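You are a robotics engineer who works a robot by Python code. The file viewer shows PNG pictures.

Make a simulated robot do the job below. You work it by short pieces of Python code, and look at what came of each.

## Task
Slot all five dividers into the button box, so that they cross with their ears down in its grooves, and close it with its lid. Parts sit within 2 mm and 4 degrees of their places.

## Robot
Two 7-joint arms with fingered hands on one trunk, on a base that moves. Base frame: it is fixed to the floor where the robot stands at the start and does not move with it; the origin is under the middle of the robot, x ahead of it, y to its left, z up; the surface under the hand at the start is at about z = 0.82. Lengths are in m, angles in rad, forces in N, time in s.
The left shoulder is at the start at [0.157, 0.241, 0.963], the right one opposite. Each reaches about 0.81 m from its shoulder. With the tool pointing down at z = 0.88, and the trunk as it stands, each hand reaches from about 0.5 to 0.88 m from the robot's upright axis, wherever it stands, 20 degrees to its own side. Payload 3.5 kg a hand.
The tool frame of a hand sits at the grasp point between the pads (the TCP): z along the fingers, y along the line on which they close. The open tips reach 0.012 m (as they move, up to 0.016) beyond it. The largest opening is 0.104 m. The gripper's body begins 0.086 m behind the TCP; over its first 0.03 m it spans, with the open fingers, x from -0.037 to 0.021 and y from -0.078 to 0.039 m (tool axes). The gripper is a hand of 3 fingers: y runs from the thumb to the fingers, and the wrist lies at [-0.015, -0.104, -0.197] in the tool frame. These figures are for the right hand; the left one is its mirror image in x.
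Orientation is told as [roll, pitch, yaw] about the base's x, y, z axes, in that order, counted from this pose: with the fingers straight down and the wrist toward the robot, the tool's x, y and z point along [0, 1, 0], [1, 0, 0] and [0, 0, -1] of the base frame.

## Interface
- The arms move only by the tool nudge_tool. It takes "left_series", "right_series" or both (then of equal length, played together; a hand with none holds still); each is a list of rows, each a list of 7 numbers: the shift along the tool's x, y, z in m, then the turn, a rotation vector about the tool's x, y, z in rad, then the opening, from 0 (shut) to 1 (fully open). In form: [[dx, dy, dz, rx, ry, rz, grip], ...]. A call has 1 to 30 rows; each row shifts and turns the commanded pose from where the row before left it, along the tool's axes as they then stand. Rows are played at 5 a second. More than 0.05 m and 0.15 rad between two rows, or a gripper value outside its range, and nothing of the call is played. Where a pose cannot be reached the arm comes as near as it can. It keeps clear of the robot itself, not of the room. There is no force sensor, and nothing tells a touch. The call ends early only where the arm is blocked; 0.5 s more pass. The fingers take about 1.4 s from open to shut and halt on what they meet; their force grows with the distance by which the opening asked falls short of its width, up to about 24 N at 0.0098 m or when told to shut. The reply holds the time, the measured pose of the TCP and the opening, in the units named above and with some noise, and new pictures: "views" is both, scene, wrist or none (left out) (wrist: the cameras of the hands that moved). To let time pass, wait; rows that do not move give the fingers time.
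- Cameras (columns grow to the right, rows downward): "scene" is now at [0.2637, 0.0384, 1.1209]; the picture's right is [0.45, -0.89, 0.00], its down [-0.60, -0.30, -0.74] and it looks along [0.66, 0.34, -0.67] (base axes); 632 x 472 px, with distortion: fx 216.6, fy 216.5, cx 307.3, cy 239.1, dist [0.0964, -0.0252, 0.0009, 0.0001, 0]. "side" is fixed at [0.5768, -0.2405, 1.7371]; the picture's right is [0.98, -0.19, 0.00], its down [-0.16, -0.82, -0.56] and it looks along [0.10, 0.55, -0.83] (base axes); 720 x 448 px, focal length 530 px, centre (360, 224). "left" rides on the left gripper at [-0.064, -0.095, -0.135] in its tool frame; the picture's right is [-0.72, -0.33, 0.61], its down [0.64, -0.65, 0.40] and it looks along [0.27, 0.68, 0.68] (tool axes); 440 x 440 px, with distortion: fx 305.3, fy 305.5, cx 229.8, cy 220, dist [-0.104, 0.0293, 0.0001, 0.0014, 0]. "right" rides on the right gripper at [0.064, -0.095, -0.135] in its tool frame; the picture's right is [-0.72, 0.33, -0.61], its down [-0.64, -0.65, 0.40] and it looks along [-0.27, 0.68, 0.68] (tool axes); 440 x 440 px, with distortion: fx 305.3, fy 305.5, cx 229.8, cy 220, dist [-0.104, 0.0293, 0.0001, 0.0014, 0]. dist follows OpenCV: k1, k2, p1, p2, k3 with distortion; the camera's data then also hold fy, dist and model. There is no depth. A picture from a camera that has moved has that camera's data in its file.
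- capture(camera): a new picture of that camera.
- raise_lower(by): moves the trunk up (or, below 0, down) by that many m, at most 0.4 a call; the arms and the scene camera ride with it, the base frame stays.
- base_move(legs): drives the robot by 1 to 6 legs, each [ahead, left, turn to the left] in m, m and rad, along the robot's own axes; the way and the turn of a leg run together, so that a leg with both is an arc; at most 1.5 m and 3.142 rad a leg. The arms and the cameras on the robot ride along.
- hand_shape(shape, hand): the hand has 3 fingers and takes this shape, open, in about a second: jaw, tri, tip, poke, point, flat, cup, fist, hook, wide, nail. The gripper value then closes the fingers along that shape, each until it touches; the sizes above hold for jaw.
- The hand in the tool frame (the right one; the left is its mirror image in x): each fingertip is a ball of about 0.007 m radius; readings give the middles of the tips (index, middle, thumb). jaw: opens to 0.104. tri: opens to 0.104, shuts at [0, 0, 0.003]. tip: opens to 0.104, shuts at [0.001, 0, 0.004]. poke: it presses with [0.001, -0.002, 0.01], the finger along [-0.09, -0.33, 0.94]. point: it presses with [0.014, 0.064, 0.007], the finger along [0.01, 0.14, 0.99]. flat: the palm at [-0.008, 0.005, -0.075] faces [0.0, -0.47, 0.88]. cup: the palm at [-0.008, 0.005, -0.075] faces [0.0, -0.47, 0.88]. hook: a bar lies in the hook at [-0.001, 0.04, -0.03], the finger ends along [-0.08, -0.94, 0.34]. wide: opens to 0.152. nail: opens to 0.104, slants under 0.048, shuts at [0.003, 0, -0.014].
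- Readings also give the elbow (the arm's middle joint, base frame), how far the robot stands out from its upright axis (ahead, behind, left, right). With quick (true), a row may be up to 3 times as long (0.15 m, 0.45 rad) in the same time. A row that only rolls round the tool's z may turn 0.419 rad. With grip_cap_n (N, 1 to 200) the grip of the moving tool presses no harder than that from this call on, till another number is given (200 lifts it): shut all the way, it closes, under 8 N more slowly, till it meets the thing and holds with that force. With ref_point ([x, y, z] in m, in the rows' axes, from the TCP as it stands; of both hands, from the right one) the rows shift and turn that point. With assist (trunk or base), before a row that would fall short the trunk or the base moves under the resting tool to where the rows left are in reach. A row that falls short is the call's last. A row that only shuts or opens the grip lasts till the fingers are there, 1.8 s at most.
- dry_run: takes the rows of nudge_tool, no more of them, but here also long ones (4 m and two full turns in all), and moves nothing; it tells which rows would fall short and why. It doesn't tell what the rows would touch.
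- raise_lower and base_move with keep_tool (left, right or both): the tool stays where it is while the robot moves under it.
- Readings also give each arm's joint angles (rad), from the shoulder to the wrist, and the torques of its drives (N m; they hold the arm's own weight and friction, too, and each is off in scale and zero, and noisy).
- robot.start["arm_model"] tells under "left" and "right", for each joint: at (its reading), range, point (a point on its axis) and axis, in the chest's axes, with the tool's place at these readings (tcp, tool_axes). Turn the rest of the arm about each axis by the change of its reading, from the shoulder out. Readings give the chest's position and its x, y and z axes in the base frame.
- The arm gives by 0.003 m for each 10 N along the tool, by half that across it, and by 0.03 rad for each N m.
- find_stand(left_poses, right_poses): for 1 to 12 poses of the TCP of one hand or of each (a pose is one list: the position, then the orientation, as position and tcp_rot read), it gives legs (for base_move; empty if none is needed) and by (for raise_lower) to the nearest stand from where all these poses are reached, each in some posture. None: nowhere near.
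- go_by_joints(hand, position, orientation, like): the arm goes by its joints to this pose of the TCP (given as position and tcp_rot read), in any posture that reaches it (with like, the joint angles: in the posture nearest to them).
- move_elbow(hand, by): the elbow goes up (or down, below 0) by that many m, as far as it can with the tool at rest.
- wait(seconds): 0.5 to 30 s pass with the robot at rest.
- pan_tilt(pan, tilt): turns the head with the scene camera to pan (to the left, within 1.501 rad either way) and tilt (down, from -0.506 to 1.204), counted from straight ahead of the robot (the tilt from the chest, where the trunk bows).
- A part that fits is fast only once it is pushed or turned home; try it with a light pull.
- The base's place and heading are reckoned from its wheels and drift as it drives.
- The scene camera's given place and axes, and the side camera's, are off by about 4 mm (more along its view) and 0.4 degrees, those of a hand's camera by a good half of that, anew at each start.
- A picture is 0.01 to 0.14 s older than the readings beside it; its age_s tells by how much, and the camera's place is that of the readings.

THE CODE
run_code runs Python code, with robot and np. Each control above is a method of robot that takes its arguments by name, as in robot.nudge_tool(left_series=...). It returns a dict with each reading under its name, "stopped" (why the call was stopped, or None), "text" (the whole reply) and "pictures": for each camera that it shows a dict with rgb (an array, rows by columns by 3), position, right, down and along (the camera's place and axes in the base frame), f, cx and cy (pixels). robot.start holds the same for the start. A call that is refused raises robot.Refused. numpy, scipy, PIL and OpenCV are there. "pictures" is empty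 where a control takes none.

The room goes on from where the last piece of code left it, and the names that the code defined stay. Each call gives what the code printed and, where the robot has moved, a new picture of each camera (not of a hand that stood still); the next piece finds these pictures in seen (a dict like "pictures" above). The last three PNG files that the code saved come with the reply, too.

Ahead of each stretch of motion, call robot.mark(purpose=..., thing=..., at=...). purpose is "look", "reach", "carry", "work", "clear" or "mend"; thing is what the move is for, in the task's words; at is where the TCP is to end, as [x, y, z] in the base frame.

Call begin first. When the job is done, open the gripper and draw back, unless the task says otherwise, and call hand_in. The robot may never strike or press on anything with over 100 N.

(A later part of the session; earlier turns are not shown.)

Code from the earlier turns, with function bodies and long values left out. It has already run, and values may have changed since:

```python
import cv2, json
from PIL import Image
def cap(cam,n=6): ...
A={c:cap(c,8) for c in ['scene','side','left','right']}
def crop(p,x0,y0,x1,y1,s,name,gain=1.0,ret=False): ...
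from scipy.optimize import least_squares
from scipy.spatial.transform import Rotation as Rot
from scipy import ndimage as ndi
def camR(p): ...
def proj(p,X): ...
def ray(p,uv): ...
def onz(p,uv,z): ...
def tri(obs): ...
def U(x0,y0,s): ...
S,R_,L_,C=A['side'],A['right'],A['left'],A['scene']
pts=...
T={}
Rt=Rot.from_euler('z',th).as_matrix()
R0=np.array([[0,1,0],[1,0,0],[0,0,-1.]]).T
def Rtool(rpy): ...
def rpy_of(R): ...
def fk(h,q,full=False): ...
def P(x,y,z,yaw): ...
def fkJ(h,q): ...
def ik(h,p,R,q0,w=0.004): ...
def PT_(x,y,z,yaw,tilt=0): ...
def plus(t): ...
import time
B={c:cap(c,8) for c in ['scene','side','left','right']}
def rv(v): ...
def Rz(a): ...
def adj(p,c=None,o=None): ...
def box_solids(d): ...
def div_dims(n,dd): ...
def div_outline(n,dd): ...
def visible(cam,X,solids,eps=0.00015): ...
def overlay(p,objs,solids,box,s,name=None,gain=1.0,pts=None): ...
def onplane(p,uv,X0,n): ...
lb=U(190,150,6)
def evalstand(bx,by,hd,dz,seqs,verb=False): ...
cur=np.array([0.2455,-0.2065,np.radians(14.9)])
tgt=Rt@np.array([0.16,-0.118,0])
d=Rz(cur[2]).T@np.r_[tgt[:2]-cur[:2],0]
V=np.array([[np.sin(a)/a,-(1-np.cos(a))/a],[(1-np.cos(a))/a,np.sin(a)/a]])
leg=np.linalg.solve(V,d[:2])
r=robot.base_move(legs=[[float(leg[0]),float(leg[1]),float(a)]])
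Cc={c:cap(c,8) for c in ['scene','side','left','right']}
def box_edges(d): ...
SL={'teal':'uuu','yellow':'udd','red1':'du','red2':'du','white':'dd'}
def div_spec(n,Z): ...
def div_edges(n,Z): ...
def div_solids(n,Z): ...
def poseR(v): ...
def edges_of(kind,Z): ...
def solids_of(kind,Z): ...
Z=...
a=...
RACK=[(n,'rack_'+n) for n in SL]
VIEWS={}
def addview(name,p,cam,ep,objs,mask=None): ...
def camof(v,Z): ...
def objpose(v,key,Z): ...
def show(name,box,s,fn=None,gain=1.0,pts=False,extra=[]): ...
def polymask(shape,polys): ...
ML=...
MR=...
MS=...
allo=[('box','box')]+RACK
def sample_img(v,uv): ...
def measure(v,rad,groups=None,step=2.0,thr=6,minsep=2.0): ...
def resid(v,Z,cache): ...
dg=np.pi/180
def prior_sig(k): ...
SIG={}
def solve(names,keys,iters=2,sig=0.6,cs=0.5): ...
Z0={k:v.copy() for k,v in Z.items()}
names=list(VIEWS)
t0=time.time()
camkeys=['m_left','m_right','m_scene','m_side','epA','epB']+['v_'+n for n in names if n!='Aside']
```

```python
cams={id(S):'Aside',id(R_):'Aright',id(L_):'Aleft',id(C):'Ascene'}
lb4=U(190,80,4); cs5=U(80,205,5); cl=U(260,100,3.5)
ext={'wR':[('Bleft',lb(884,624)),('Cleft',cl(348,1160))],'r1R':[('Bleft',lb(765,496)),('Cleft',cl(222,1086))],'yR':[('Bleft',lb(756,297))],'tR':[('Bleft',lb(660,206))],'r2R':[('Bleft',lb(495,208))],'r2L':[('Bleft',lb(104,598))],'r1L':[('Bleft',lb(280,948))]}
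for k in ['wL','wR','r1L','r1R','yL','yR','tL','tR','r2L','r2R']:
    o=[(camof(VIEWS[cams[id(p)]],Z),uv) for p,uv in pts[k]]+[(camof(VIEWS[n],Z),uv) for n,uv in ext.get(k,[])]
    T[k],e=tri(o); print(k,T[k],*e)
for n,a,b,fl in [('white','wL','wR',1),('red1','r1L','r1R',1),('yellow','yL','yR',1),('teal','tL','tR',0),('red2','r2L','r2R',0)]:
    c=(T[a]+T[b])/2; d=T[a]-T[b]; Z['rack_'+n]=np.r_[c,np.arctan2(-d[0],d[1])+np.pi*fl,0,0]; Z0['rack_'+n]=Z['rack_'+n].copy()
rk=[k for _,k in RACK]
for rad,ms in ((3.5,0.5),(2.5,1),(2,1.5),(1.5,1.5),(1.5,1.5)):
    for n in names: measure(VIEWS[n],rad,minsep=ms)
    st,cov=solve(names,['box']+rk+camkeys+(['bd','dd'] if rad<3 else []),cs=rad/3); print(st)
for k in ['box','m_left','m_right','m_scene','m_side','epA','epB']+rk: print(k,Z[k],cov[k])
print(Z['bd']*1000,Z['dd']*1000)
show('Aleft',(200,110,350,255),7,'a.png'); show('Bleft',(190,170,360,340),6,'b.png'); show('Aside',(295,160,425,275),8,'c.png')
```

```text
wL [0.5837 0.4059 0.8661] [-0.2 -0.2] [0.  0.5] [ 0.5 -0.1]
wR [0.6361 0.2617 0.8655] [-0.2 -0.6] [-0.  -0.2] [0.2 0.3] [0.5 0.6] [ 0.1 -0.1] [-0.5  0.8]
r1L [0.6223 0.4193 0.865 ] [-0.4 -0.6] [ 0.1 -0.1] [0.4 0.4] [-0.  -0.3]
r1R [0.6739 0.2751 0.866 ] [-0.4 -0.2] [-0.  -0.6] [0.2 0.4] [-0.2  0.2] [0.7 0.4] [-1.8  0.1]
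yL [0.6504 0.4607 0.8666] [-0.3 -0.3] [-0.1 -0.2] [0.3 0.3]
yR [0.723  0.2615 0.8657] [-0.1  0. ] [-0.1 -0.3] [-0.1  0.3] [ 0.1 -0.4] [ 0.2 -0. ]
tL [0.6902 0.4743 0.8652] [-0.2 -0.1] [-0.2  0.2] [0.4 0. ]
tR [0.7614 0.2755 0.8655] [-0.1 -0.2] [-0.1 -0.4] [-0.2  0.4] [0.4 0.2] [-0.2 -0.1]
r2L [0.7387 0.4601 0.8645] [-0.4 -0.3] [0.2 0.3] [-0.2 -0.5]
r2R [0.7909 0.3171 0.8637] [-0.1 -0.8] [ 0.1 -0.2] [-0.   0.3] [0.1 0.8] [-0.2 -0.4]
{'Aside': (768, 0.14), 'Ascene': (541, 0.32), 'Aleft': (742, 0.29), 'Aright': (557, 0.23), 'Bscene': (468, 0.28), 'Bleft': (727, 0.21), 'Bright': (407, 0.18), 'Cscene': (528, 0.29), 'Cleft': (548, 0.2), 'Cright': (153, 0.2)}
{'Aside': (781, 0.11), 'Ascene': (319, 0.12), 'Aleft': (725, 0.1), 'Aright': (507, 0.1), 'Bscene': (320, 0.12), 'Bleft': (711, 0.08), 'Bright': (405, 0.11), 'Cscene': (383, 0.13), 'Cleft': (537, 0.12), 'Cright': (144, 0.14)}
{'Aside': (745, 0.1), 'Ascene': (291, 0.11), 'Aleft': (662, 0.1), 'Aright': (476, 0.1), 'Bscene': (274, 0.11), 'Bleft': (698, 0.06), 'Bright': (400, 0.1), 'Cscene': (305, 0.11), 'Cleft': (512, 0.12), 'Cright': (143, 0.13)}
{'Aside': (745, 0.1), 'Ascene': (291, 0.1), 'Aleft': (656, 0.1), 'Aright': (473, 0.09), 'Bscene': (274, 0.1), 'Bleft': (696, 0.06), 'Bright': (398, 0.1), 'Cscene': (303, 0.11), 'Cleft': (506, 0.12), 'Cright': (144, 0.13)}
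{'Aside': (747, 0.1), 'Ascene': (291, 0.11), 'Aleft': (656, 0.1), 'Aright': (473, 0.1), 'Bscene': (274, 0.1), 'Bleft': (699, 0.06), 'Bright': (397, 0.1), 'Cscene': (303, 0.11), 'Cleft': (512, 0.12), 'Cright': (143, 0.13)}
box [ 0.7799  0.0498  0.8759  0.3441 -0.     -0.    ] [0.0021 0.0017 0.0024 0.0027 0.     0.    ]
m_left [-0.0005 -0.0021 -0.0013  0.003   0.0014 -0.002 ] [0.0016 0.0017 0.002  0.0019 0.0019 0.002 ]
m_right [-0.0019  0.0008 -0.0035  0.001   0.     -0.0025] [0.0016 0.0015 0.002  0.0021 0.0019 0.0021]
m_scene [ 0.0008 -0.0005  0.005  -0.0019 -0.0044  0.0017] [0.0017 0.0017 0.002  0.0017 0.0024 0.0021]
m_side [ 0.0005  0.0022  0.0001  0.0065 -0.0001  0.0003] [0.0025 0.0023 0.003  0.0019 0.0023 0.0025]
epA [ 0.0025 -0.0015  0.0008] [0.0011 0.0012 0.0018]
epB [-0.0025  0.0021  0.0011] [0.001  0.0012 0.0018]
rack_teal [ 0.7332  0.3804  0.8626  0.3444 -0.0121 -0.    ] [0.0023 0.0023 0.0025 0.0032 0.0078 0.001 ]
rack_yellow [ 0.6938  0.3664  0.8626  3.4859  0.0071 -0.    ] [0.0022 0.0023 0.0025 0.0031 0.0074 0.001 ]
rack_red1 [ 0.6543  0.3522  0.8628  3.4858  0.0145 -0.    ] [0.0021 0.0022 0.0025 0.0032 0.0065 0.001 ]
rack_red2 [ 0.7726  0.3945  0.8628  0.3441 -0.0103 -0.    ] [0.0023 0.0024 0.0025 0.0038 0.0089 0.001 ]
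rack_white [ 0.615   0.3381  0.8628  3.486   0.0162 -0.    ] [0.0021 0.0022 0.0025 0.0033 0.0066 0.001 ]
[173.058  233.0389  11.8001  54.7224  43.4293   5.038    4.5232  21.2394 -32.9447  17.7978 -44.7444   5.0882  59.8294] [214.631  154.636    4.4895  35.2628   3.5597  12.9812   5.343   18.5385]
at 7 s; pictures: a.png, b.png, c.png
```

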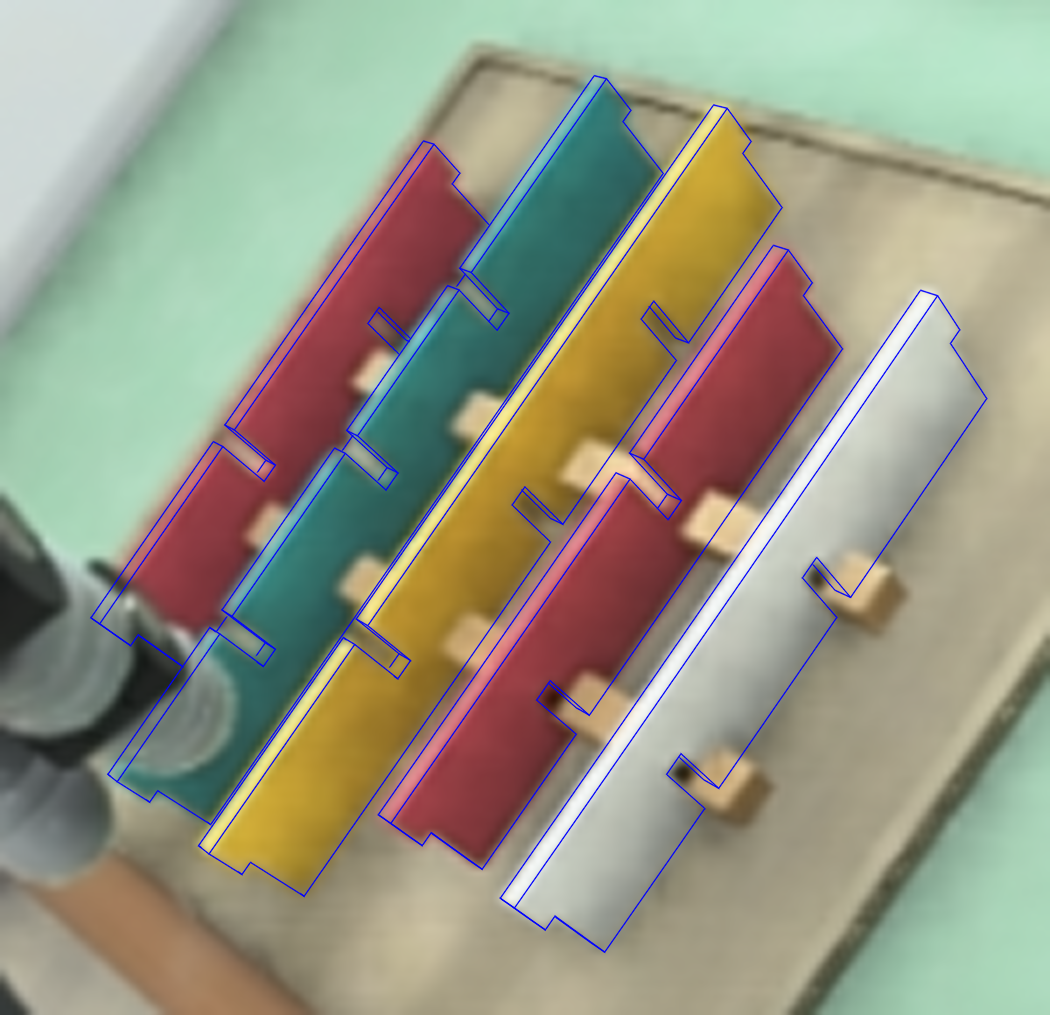

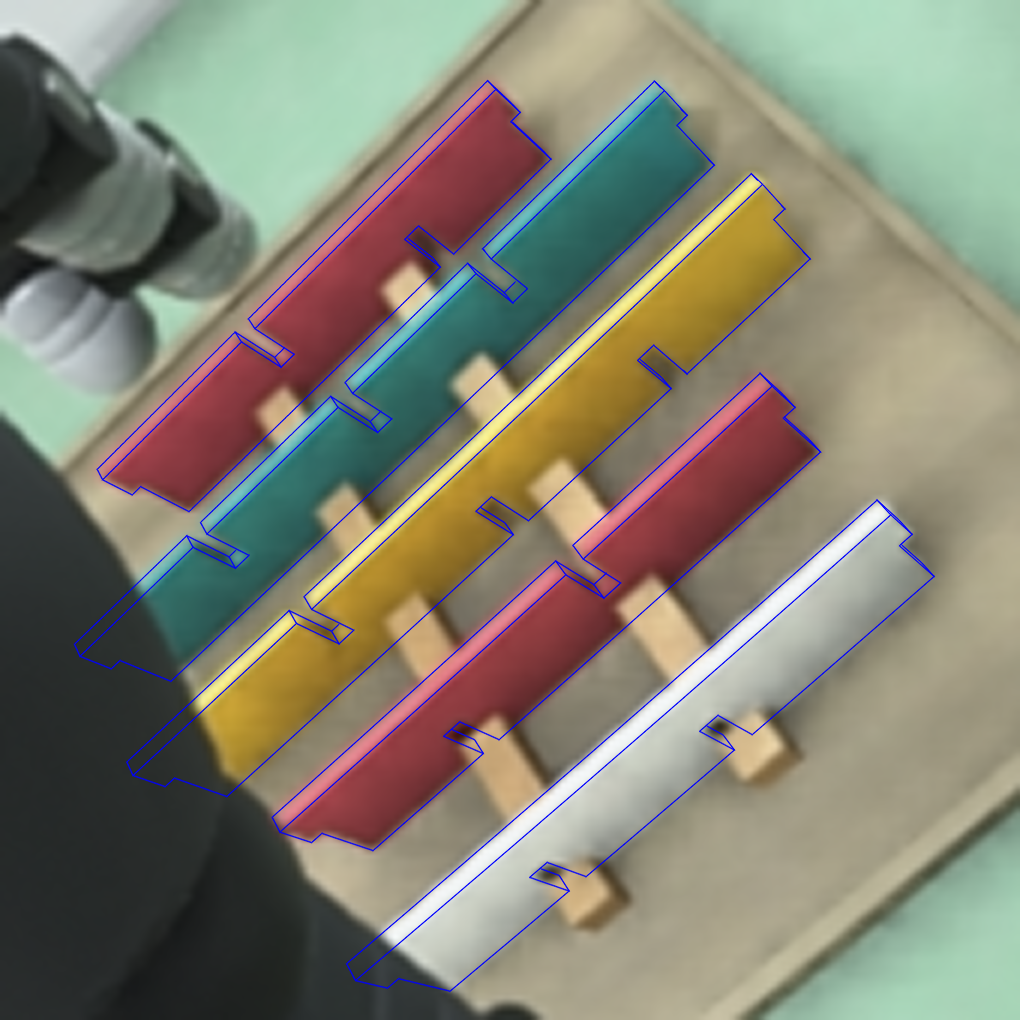

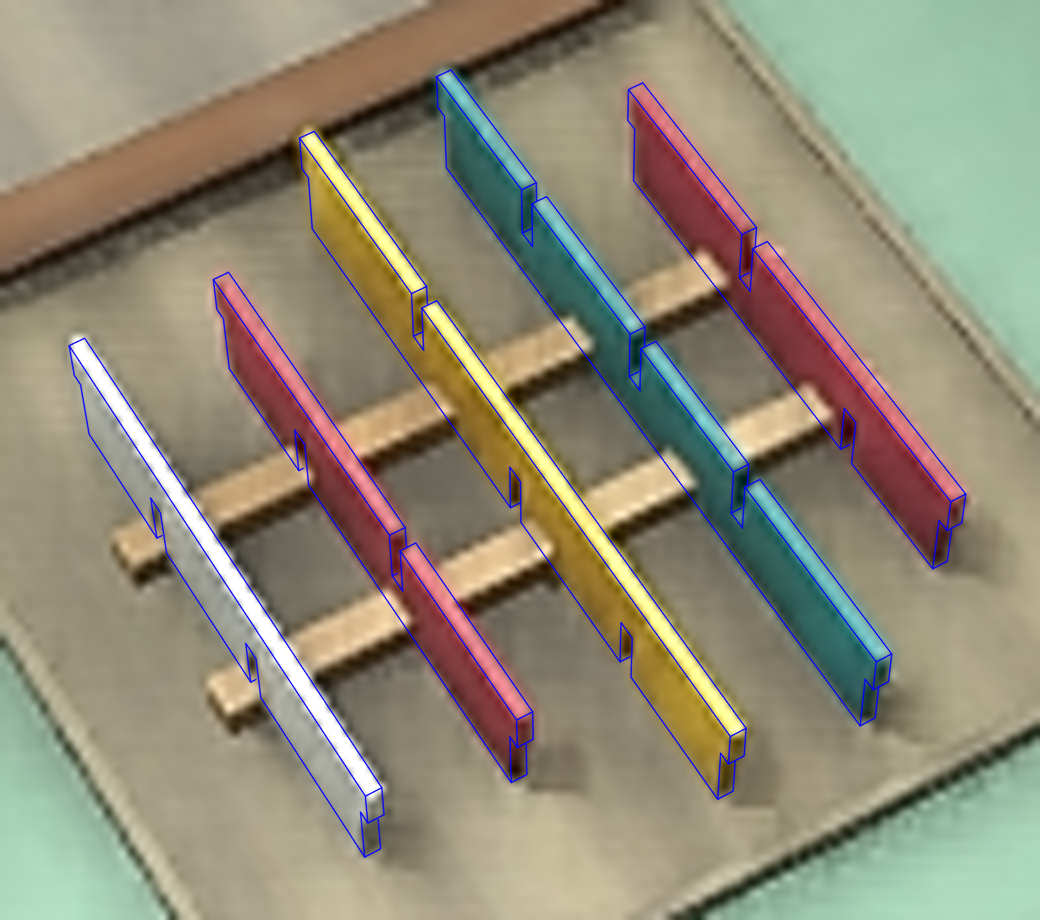

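```python
from scipy.spatial.transform import Slerp
from scipy.interpolate import PchipInterpolator
def meas_pose(r): return np.array(r['left_position']),Rtool(r['left_tcp_rot'])
CMD=list(meas_pose(r)); GRIP=1.0
def Ryaw(y): return Rtool([0,0,y])
def plan(way,start=None,g0=None,vmax=0.04,wmax=0.135,nmin=3,ease=True):
    # way: list of (p,R,grip); smooth path through them
    p0,Rs=start or CMD; g0=GRIP if g0 is None else g0
    ps=[np.array(p0)]+[np.array(w[0]) for w in way]; Rs=[Rs]+[w[1] for w in way]; gs=[g0]+[w[2] for w in way]
    eul=np.array([rpy_of(R) for R in Rs]); eul[:,2]=np.unwrap(eul[:,2])
    cost=[max(np.linalg.norm(ps[i+1]-ps[i])/(way[i][3] if len(way[i])>3 else vmax),np.linalg.norm(eul[i+1]-eul[i])/wmax,abs(gs[i+1]-gs[i])/0.14,1e-3) for i in range(len(way))]
    s=np.r_[0,np.cumsum(cost)]; f=PchipInterpolator(s,np.c_[ps,eul,gs])
    n=max(nmin,int(np.ceil(s[-1]+(2 if ease else 0))))
    while True:
        w=np.ones(n)
        if ease and n>=5: w[0]=w[-1]=0.35; w[1]=w[-2]=0.75
        elif ease and n>=3: w[0]=w[-1]=0.6
        V=f(np.cumsum(w)/w.sum()*s[-1]); rows=[]; p,R=ps[0],Rs[0]
        for v in V:
            R2=Rtool(v[3:6]); rows.append([float(x) for x in np.r_[R.T@(v[:3]-p),Rot.from_matrix(R.T@R2).as_rotvec(),np.clip(v[6],0,1)]]); p,R=v[:3],R2
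        a=np.array(rows)
        if np.linalg.norm(a[:,:3],axis=1).max()<0.0495 and np.linalg.norm(a[:,3:6],axis=1).max()<0.149: return rows,(p,R),float(a[-1,6])
        n+=1
LAST=r
def go(way,**kw):
    global CMD,GRIP,LAST
    ex={k:kw.pop(k) for k in ['grip_cap_n'] if k in kw}
    rows,end,g=plan(way,**kw)
    for i in range(0,len(rows),30):
        LAST=robot.nudge_tool(left_series=rows[i:i+30],**ex)
        if LAST['stopped']: print('STOPPED',LAST['text']); break
    CMD=list(end); GRIP=g; p,R=meas_pose(LAST)
    print(len(rows),'rows; t',LAST['clock'],'pos',p,'err mm',(p-end[0])*1000,'rot err mrad',Rot.from_matrix(R@end[1].T).as_rotvec()*1000,'w',LAST['left_gripper_width'],'q',LAST['left_joint angles'])
    return LAST
def dry(way,**kw):
    rows,_,_=plan(way,**kw)
    if len(rows)>30: rows,_,_=longrows(way),0,0
    d=robot.dry_run(left_series=rows); print(len(rows),d['text']); return d
def longrows(way):
    p,R=CMD; rows=[]
    for w in way:
        rows.append([float(x) for x in np.r_[R.T@(w[0]-p),Rot.from_matrix(R.T@w[1]).as_rotvec(),w[2]]]); p,R=w[0],w[1]
    return rows
def W(key,xyz): R,t=poseR(Z[key]); return R@np.array(xyz)+t
yb=Z['box'][3]; up=np.array([0,0,1.])
gT=W('rack_teal',[0,-0.019,-0.007])
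way=[(gT+0.045*up,Ryaw(yb),0.25)]
dry(way)
bT=W('box',[-0.033,-0.019,-0.015]); gR1=W('rack_red1',[0,-0.007,-0.007]); gR2=W('rack_red2',[0,-0.007,-0.007]); gY=W('rack_yellow',[0,-0.019,-0.007]); gW=W('rack_white',[0,-0.007,-0.007])
bR=lambda y:W('box',[-0.007,y,-0.015]); bY=W('box',[0.018,-0.019,-0.015])
h=0.065*up
seq=[(gT+h,0),(gT,0),(gT+h,0),(bT+h,0),(bT,0),(bT+h,0),(gR2+h,0),(gR2,0),(gR2+h,0),(bR(0.06)+h,-90),(bR(0.06),-90),(bR(0.06)+h,-90),(gR1+h,-180),(gR1,-180),(gR1+h,-180),(bR(0.005)+h,-90),(bR(0.005),-90),(bR(0.005)+h,-90)]
for nm,s2 in [('Y0->-180',[(gY+h,0),(gY,0),(gY+h,0),((gY+bY)/2+h,-90),(bY+h,-180),(bY,-180),(bY+h,-180),(gW+h,-180),(gW,-180)]),('Y-180->0',[(gY+h,-180),(gY,-180),(gY+h,-180),((gY+bY)/2+h,-90),(bY+h,0),(bY,0)])]:
    sq=seq+s2 if nm[1]=='0' else [(bR(0.005)+h,-90)]+s2
    for k,part in enumerate([sq[:18],[(bR(0.005)+h,-90)]+sq[18:]] if nm[1]=='0' else [sq]):
        d=robot.dry_run(left_series=longrows([(p,Ryaw(yb+y*dg),0.2) for p,y in part])); print(nm,k,d['text'])
```

```text
9 every row is in reach
left fingertips at the last pose, as now bent (base frame): [[0.796, 0.376, 0.897], [0.791, 0.392, 0.896], [0.684, 0.342, 0.898]]
Y0->-180 0 left hand would fall short: row 13, 14, 15 (row 13: joint 3, 6 at its end (1 is at the shoulder); short by 0.029 m and 0.157 rad; another posture of the arm reaches the last pose; with assist the robot looks for a place from which the rows are in reach)
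left fingertips at the last pose, as now bent (base frame): [[0.786, -0.005, 0.922], [0.802, 0.0, 0.921], [0.752, 0.107, 0.923]]
Y0->-180 1 left hand would fall short: row 9, 10 (row 9: joint 6 at its end (1 is at the shoulder); short by 0.052 m and 0.0 rad; another posture of the arm reaches the last pose; with assist the robot looks for a place from which the rows are in reach)
left fingertips at the last pose, as now bent (base frame): [[0.556, 0.33, 0.852], [0.56, 0.313, 0.851], [0.668, 0.364, 0.853]]
Y-180->0 0 left hand would fall short: row 2, 4 (row 2: joint 3, 6 at its end (1 is at the shoulder); short by 0.02 m and 0.087 rad; another posture of the arm reaches the last pose; with assist the robot looks for a place from which the rows are in reach)
left fingertips at the last pose, as now bent (base frame): [[0.86, 0.051, 0.857], [0.855, 0.067, 0.856], [0.748, 0.017, 0.858]]
at 7 s; pictures: scene, side
```

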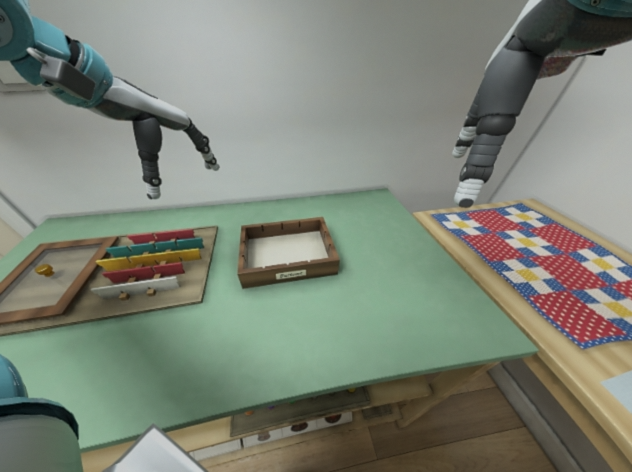

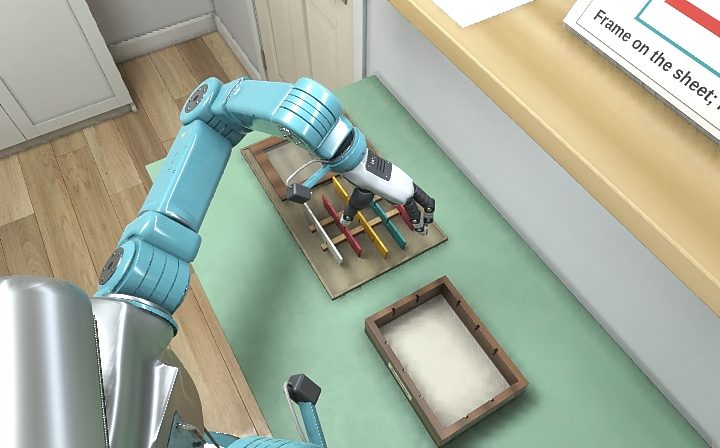

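```python
robot.mark(purpose='reach',thing='teal long divider',at=list(map(float,gT)))
go([(gT+0.045*up,Ryaw(yb),0.25)])
P1=cap('left',6); crop(P1,0,0,440,440,2.5,'a.png')
print(LAST['left_fingertips'],LAST['chest position'])
```

```text
9 rows; t 9.4 pos [0.7393 0.3612 0.9006] err mm [-0.377  -1.3735 -0.0095] rot err mrad [2.1482 2.8957 0.9428] w 0.0262 q [2.304, 1.927, -1.92, 2.098, 1.007, -1.332, 0.853]
[[-0.0061, 0.0192, 0.0038], [0.0112, 0.0203, 0.0035], [0.0001, -0.02, 0.0027]] [0.2669, -0.077, 1.0991]
at 9 s; pictures: scene, left, side, a.png
```

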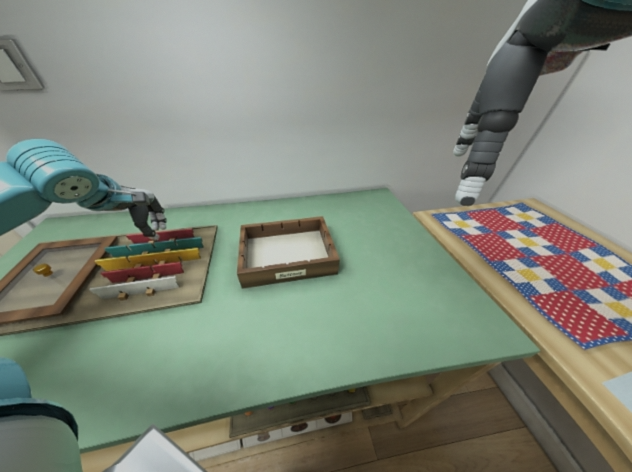

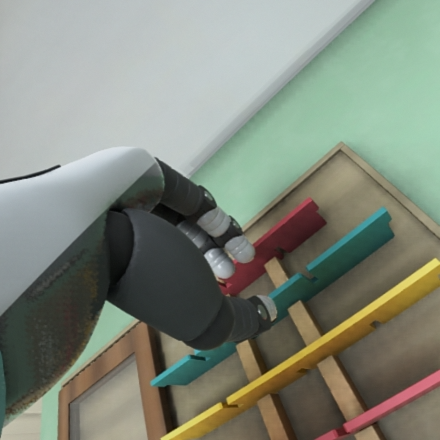

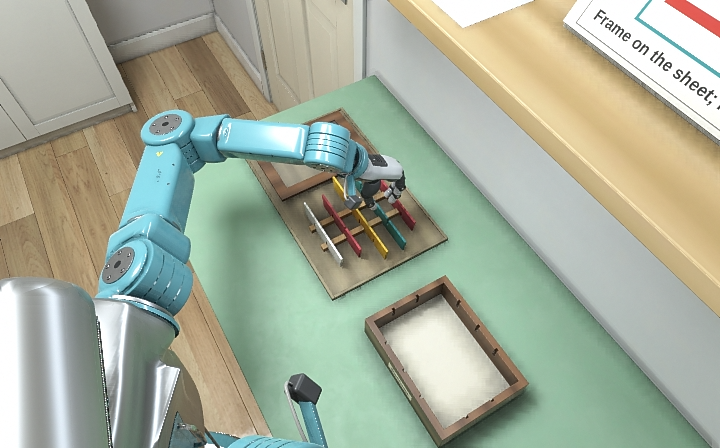

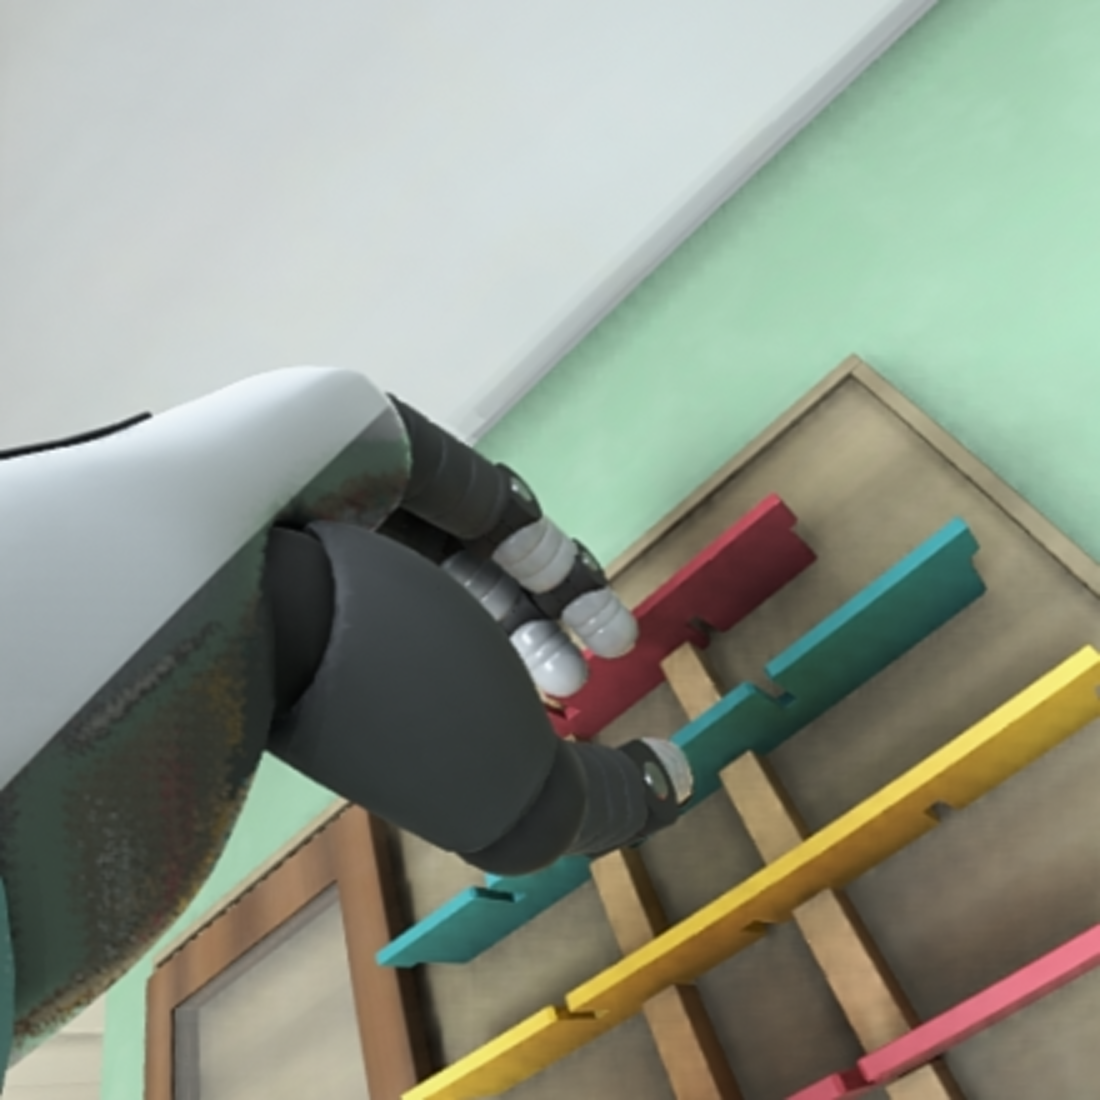

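```python
def ct(p,rd):
    t,R=meas_pose(rd); return R.T@camR(p).T,R.T@(p['position']-t)
for p,rd in [(A['left'],robot.start),(Cc['left'],r),(P1,LAST)]:
    a,b=ct(p,rd); print(a.T.ravel(),b)
CT_R=np.mean([ct(p,rd)[0] for p,rd in [(A['left'],robot.start),(Cc['left'],r),(P1,LAST)]],0); u,_,vt=np.linalg.svd(CT_R); CT_R=u@vt
CT_t=np.array([-0.064,-0.095,-0.135])
def toolof(p):
    Rw=camR(p).T@CT_R.T; return p['position']-Rw@CT_t,Rw
ML2=polymask((440,440),[[(0,176),(125,142),(160,152),(212,186),(245,220),(260,255),(240,268),(234,292),(275,290),(282,315),(268,335),(235,346),(205,354),(180,345),(108,305),(70,372),(0,425)]])
addview('P1',P1,'left','epC',RACK,ML2)
for rad in (6,3,2):
    measure(VIEWS['P1'],rad,minsep=1.5); st,cov=solve(['P1'],['v_P1'],cs=rad/3); print(st,Z['v_P1'])
names=list(VIEWS); camkeys=['m_left','m_right','m_scene','m_side','epA','epB']+['v_'+n for n in names if n!='Aside']
for i in range(2):
    for n in names: measure(VIEWS[n],1.5,minsep=1.5)
    st,cov=solve(names,['box']+rk+camkeys+['bd','dd'])
print(st)
for k in ['box','m_left','v_P1']+rk: print(k,Z[k],cov[k])
print(Z['bd']*1000,Z['dd']*1000)
im=show('P1',(140,170,440,440),4)
pc=camof(VIEWS['P1'],Z); tp,tR=toolof(adj(P1,Z['v_P1']))
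for f in LAST['left_fingertips']:
    X=tp+tR@np.array(f); uv=(proj(pc,X)[0]-[140,170])*4; cv2.circle(im,tuple(uv.astype(int)),int(4*305*0.007/np.linalg.norm(X-pc['position'])),(255,0,0),1)
Image.fromarray(im).save('a.png')
```

```text
[-0.7194 -0.3273  0.6126  0.6409 -0.6531  0.4035  0.268   0.683   0.6795] [-0.0632 -0.0933 -0.1325]
[-0.7207 -0.3251  0.6124  0.6389 -0.6542  0.4048  0.269   0.6829  0.6792] [-0.0629 -0.0949 -0.1336]
[-0.7201 -0.3272  0.6119  0.64   -0.6537  0.4037  0.2678  0.6822  0.6801] [-0.065  -0.0921 -0.1341]
{'P1': (425, 2.17)} [-0.0029 -0.0031  0.0038 -0.0253  0.0126 -0.0073]
{'P1': (369, 1.02)} [-0.0012 -0.0011  0.0033 -0.0188  0.0003 -0.0161]
{'P1': (307, 0.76)} [-0.0008 -0.0003  0.0021 -0.0144 -0.0055 -0.0192]
{'Aside': (745, 0.11), 'Ascene': (289, 0.11), 'Aleft': (650, 0.11), 'Aright': (502, 0.1), 'Bscene': (279, 0.1), 'Bleft': (699, 0.07), 'Bright': (397, 0.1), 'Cscene': (304, 0.13), 'Cleft': (513, 0.11), 'Cright': (143, 0.14), 'P1': (291, 0.41)}
box [0.7807 0.0476 0.8759 0.3383 0.     0.    ] [0.0014 0.0013 0.002  0.0024 0.     0.    ]
m_left [-0.0006 -0.004  -0.0001  0.0017  0.0022 -0.0037] [0.0013 0.0011 0.0016 0.0018 0.0018 0.0018]
v_P1 [-0.0003 -0.0001  0.0001 -0.0061 -0.0026 -0.0112] [0.0004 0.0005 0.0005 0.0017 0.0017 0.0014]
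rack_teal [ 0.7361  0.3783  0.8625  0.3353 -0.0212 -0.0002] [0.0013 0.0012 0.002  0.0027 0.0053 0.0009]
rack_yellow [0.6965 0.3644 0.8628 3.4767 0.0195 0.0005] [0.0013 0.0011 0.002  0.0026 0.0048 0.001 ]
rack_red1 [0.6563 0.3502 0.864  3.479  0.025  0.    ] [0.0012 0.0011 0.002  0.0029 0.0046 0.001 ]
rack_red2 [ 0.7752  0.3918  0.8628  0.3357 -0.0198 -0.    ] [0.0014 0.0013 0.0021 0.0034 0.0073 0.001 ]
rack_white [ 0.6175  0.3366  0.8633  3.4797  0.0215 -0.    ] [0.0012 0.0011 0.0021 0.003  0.0058 0.001 ]
[172.7873 232.6952  11.7759  54.6601  43.4146   5.0267   4.5153  21.2205 -32.9363  17.844  -44.761    5.0173  59.6762] [214.3811 154.3448   4.3373  35.774    3.6001  13.8549   5.6126  18.7565]
at 9 s; pictures: a.png
```

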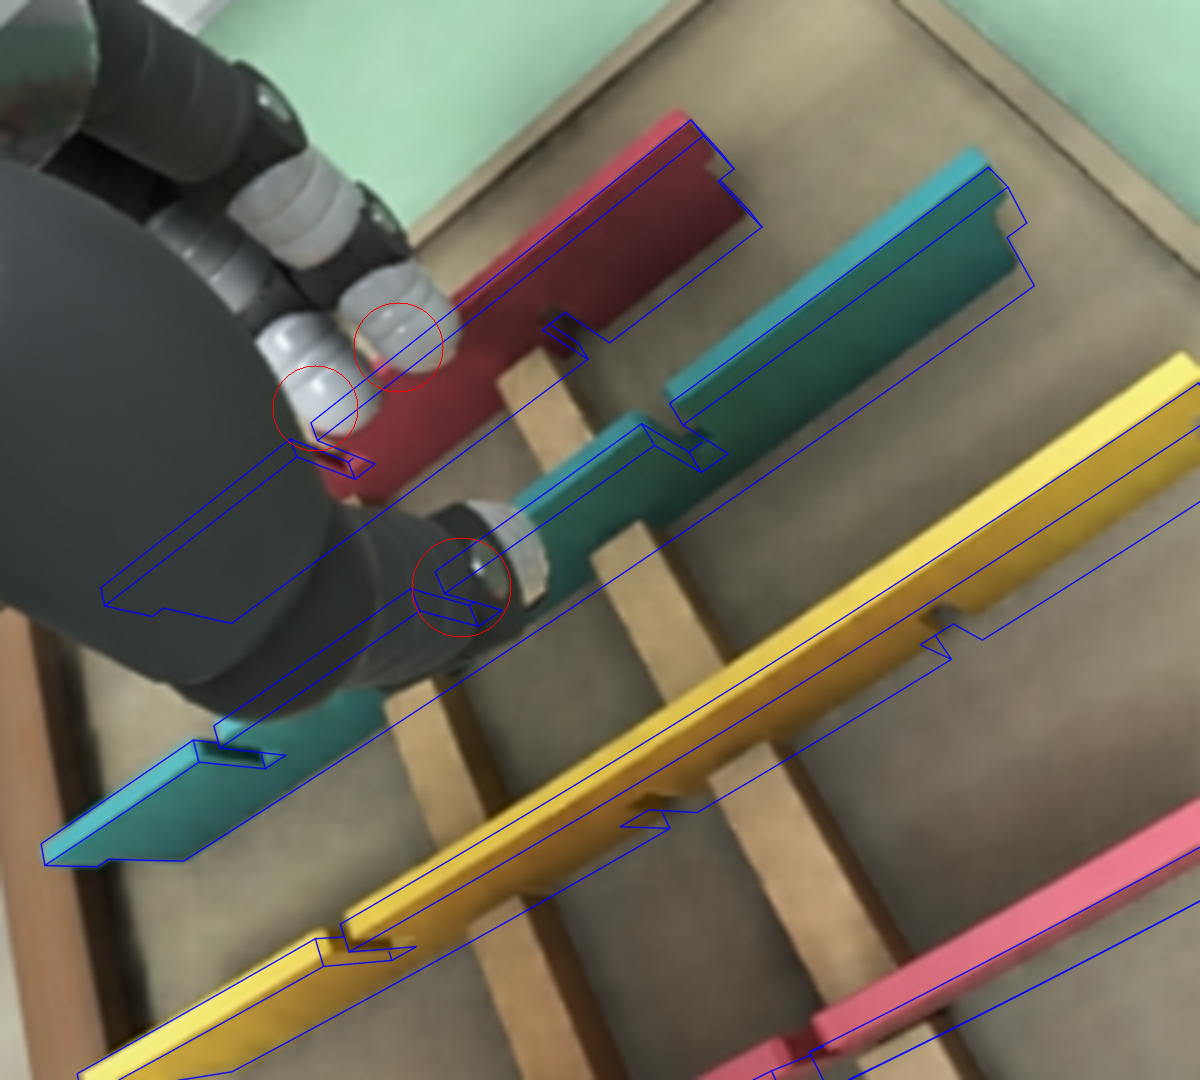

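```python
def seed(name,key,P_,extra=[]):
    # P_: (object key, local xyz, uv); solves the given parameter block(s) from picked points
    v=VIEWS[name]; keys=[key]+extra; n=np.cumsum([0]+[len(Z[k]) for k in keys]); z0=np.concatenate([Z[k] for k in keys])
    def f(z):
        Z2=dict(Z)
        for i,k in enumerate(keys): Z2[k]=z[n[i]:n[i+1]]
        out=[]
        for k,x,uv in P_:
            R,t=objpose(v,k,Z2); out+=list(proj(camof(v,Z2),R@np.array(x)+t)[0]-uv)
        return np.r_[out,(z-z0)/np.concatenate([prior_sig(k)*(6 if k.startswith('v_') else 1) for k in keys])]
    s=least_squares(f,z0,x_scale=0.001)
    for i,k in enumerate(keys): Z[k]=s.x[n[i]:n[i+1]]
    print('seed',s.x,s.fun[:2*len(P_)].round(1))
old=[n for n in names if n!='P1']
Z['v_P1']=np.zeros(6)
for i in range(2):
    for n in old: measure(VIEWS[n],1.5,minsep=1.5)
    st,cov=solve(old,['box']+rk+camkeys+['bd','dd'])
u4=U(140,170,4); Ll=Z['dd'][0]/2; Ls=Z['dd'][1]/2
seed('P1','v_P1',[('rack_teal',(0,-Ll,0),u4(981,156)),('rack_teal',(0,Ll,0),u4(44,855)),('rack_red2',(0,-Ls,0),u4(686,117)),('rack_yellow',(-0.002,Ll,0),u4(1185,352)),('rack_red1',(0,0.015,0),u4(795,1047))])
for rad in (2.5,1.5):
    measure(VIEWS['P1'],rad,minsep=1.5); st,cov=solve(['P1'],['v_P1'],cs=rad/3); print(st,Z['v_P1'])
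SIGV=np.r_[.001,.001,.001,.002,.002,.002]
for n in names: SIG['v_'+n]=SIGV
for i in range(2):
    for n in names: measure(VIEWS[n],1.5,minsep=1.5)
    st,cov=solve(names,['box']+rk+camkeys+['bd','dd'])
print(st)
for k in ['box','m_left','v_P1']+rk: print(k,Z[k],cov[k])
print(Z['bd']*1000,Z['dd']*1000)
im=show('P1',(140,170,440,440),4)
pc=camof(VIEWS['P1'],Z); tp,tR=toolof(adj(P1,Z['v_P1']))
for f in LAST['left_fingertips']:
    X=tp+tR@np.array(f); uv=(proj(pc,X)[0]-[140,170])*4; cv2.circle(im,tuple(uv.astype(int)),int(4*305*0.007/np.linalg.norm(X-pc['position'])),(255,0,0),1)
Image.fromarray(im).save('a.png')
```

```text
seed [-0.0043  0.0033 -0.0013 -0.0037  0.0116 -0.0009] [ 0.7 -0.2  1.   0.3 -0.1 -0.5 -0.4 -0.2 -0.9  0.7]
{'P1': (598, 0.35)} [-0.0005  0.0031 -0.0009 -0.0051 -0.002   0.0006]
{'P1': (593, 0.26)} [-0.0004  0.0027 -0.0007 -0.0066 -0.0021  0.001 ]
{'Aside': (750, 0.09), 'Ascene': (290, 0.1), 'Aleft': (623, 0.12), 'Aright': (475, 0.11), 'Bscene': (276, 0.1), 'Bleft': (697, 0.09), 'Bright': (398, 0.1), 'Cscene': (268, 0.11), 'Cleft': (514, 0.11), 'Cright': (143, 0.12), 'P1': (587, 0.08)}
box [ 0.7825  0.0503  0.8749  0.3416 -0.     -0.    ] [0.0017 0.0014 0.0022 0.0025 0.     0.    ]
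m_left [-0.002  -0.0013  0.0004  0.0037  0.0018 -0.0008] [0.0014 0.0014 0.0018 0.0018 0.0018 0.0019]
v_P1 [-0.0001  0.0013 -0.     -0.0008  0.0002 -0.0004] [0.0008 0.0008 0.0009 0.0016 0.0016 0.0014]
rack_teal [ 0.7366  0.3817  0.8613  0.3414 -0.0022 -0.0001] [0.0017 0.0016 0.0022 0.0027 0.0044 0.0009]
rack_yellow [ 0.6971  0.3678  0.8612  3.4828 -0.0004  0.0001] [0.0016 0.0016 0.0022 0.0026 0.0035 0.0009]
rack_red1 [ 0.6576  0.3534  0.8615  3.4831  0.0024 -0.0001] [0.0016 0.0015 0.0022 0.0028 0.003  0.001 ]
rack_red2 [ 0.776   0.3957  0.8616  0.3416 -0.0011 -0.0001] [0.0018 0.0017 0.0023 0.0033 0.0062 0.001 ]
rack_white [ 0.6181  0.3396  0.8615  3.4835  0.0078 -0.    ] [0.0016 0.0015 0.0023 0.0031 0.0057 0.001 ]
[173.3283 233.3448  11.8204  54.819   43.4897   5.0396   4.5295  21.2656 -32.9491  17.9254 -44.7993   5.0545  59.8948] [215.2155 155.032    4.0164  35.1759   3.5946  13.1675   5.0858  18.0451]
at 9 s; pictures: a.png
```

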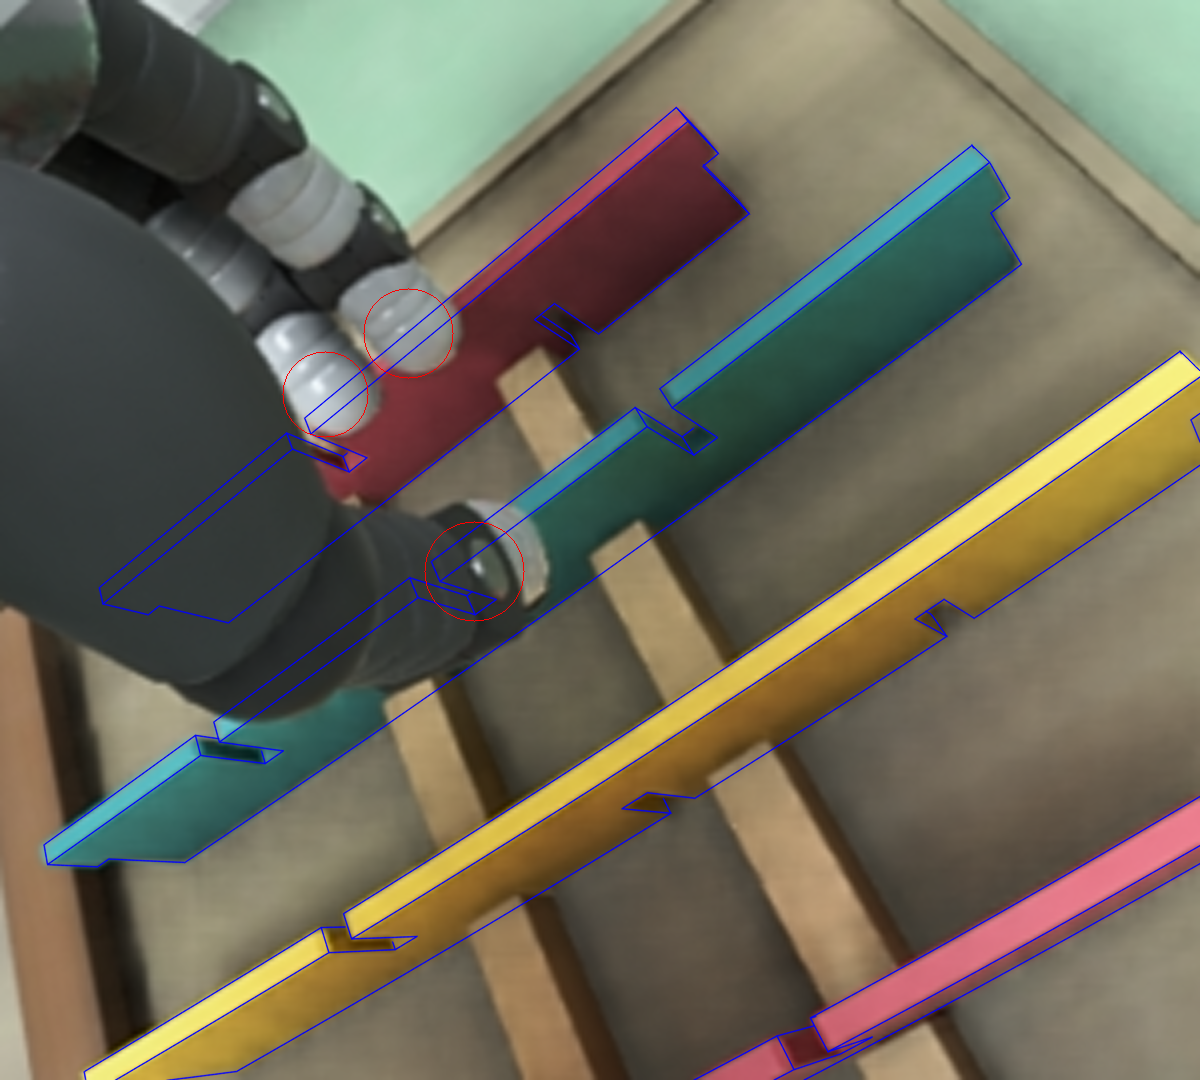

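```python
R,t=poseR(Z['rack_teal'])
print('rail top',[((onplane(pc,u4(*xy),t-0.002*R[:,0],R[:,0])-t)@R*1000).round(1) for xy in [(640,520),(590,556),(432,680)]])
def add_tipcal(): pass
Z['m_left'][0]-=0.001; Z['v_P1'][0]+=0.001   # fingertips in the picture show the camera 1 mm further left
def truetool(name): return toolof(adj(VIEWS[name]['p'],Z['v_'+name]))
def cmd_for(name,p,R):
    tp,tR=truetool(name); dR=R@tR.T
    return CMD[0]+(p-tp),dR@CMD[1]
gT=W('rack_teal',[0.0005,-0.020,-0.006]); pg,Rg=cmd_for('P1',gT,Ryaw(Z['rack_teal'][3]))
print(pg,pg-CMD[0],rpy_of(Rg))
Rg=Ryaw(rpy_of(Rg)[2])
go([(np.r_[pg[:2],pg[2]+0.02],Rg,0.22),(pg,Rg,0.2)],vmax=0.015)
P2=cap('left',4); addview('P2',P2,'left','epC',RACK,ML2); SIG['v_P2']=SIGV; Z['v_P2']=Z['v_P1'].copy(); Z0['v_P2']=np.zeros(6)
show('P2',(100,130,440,440),3.5,'a.png')
```

```text
rail top [array([ -2. , -25.9, -26.1]), array([ -2. , -14.4, -26. ]), array([ -2. ,  27.6, -30.1])]
[0.7425 0.3646 0.8574] [ 0.0028  0.0021 -0.0432] [-0.0026 -0.0033  0.3401]
5 rows; t 10.7 pos [0.7419 0.3634 0.8551] err mm [-0.5891 -1.2436 -2.3421] rot err mrad [2.4291 5.1088 2.8701] w 0.0199 q [2.239, 1.934, -2.023, 2.079, 0.923, -1.19, 0.913]
at 11 s; pictures: scene, left, side, a.png
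```

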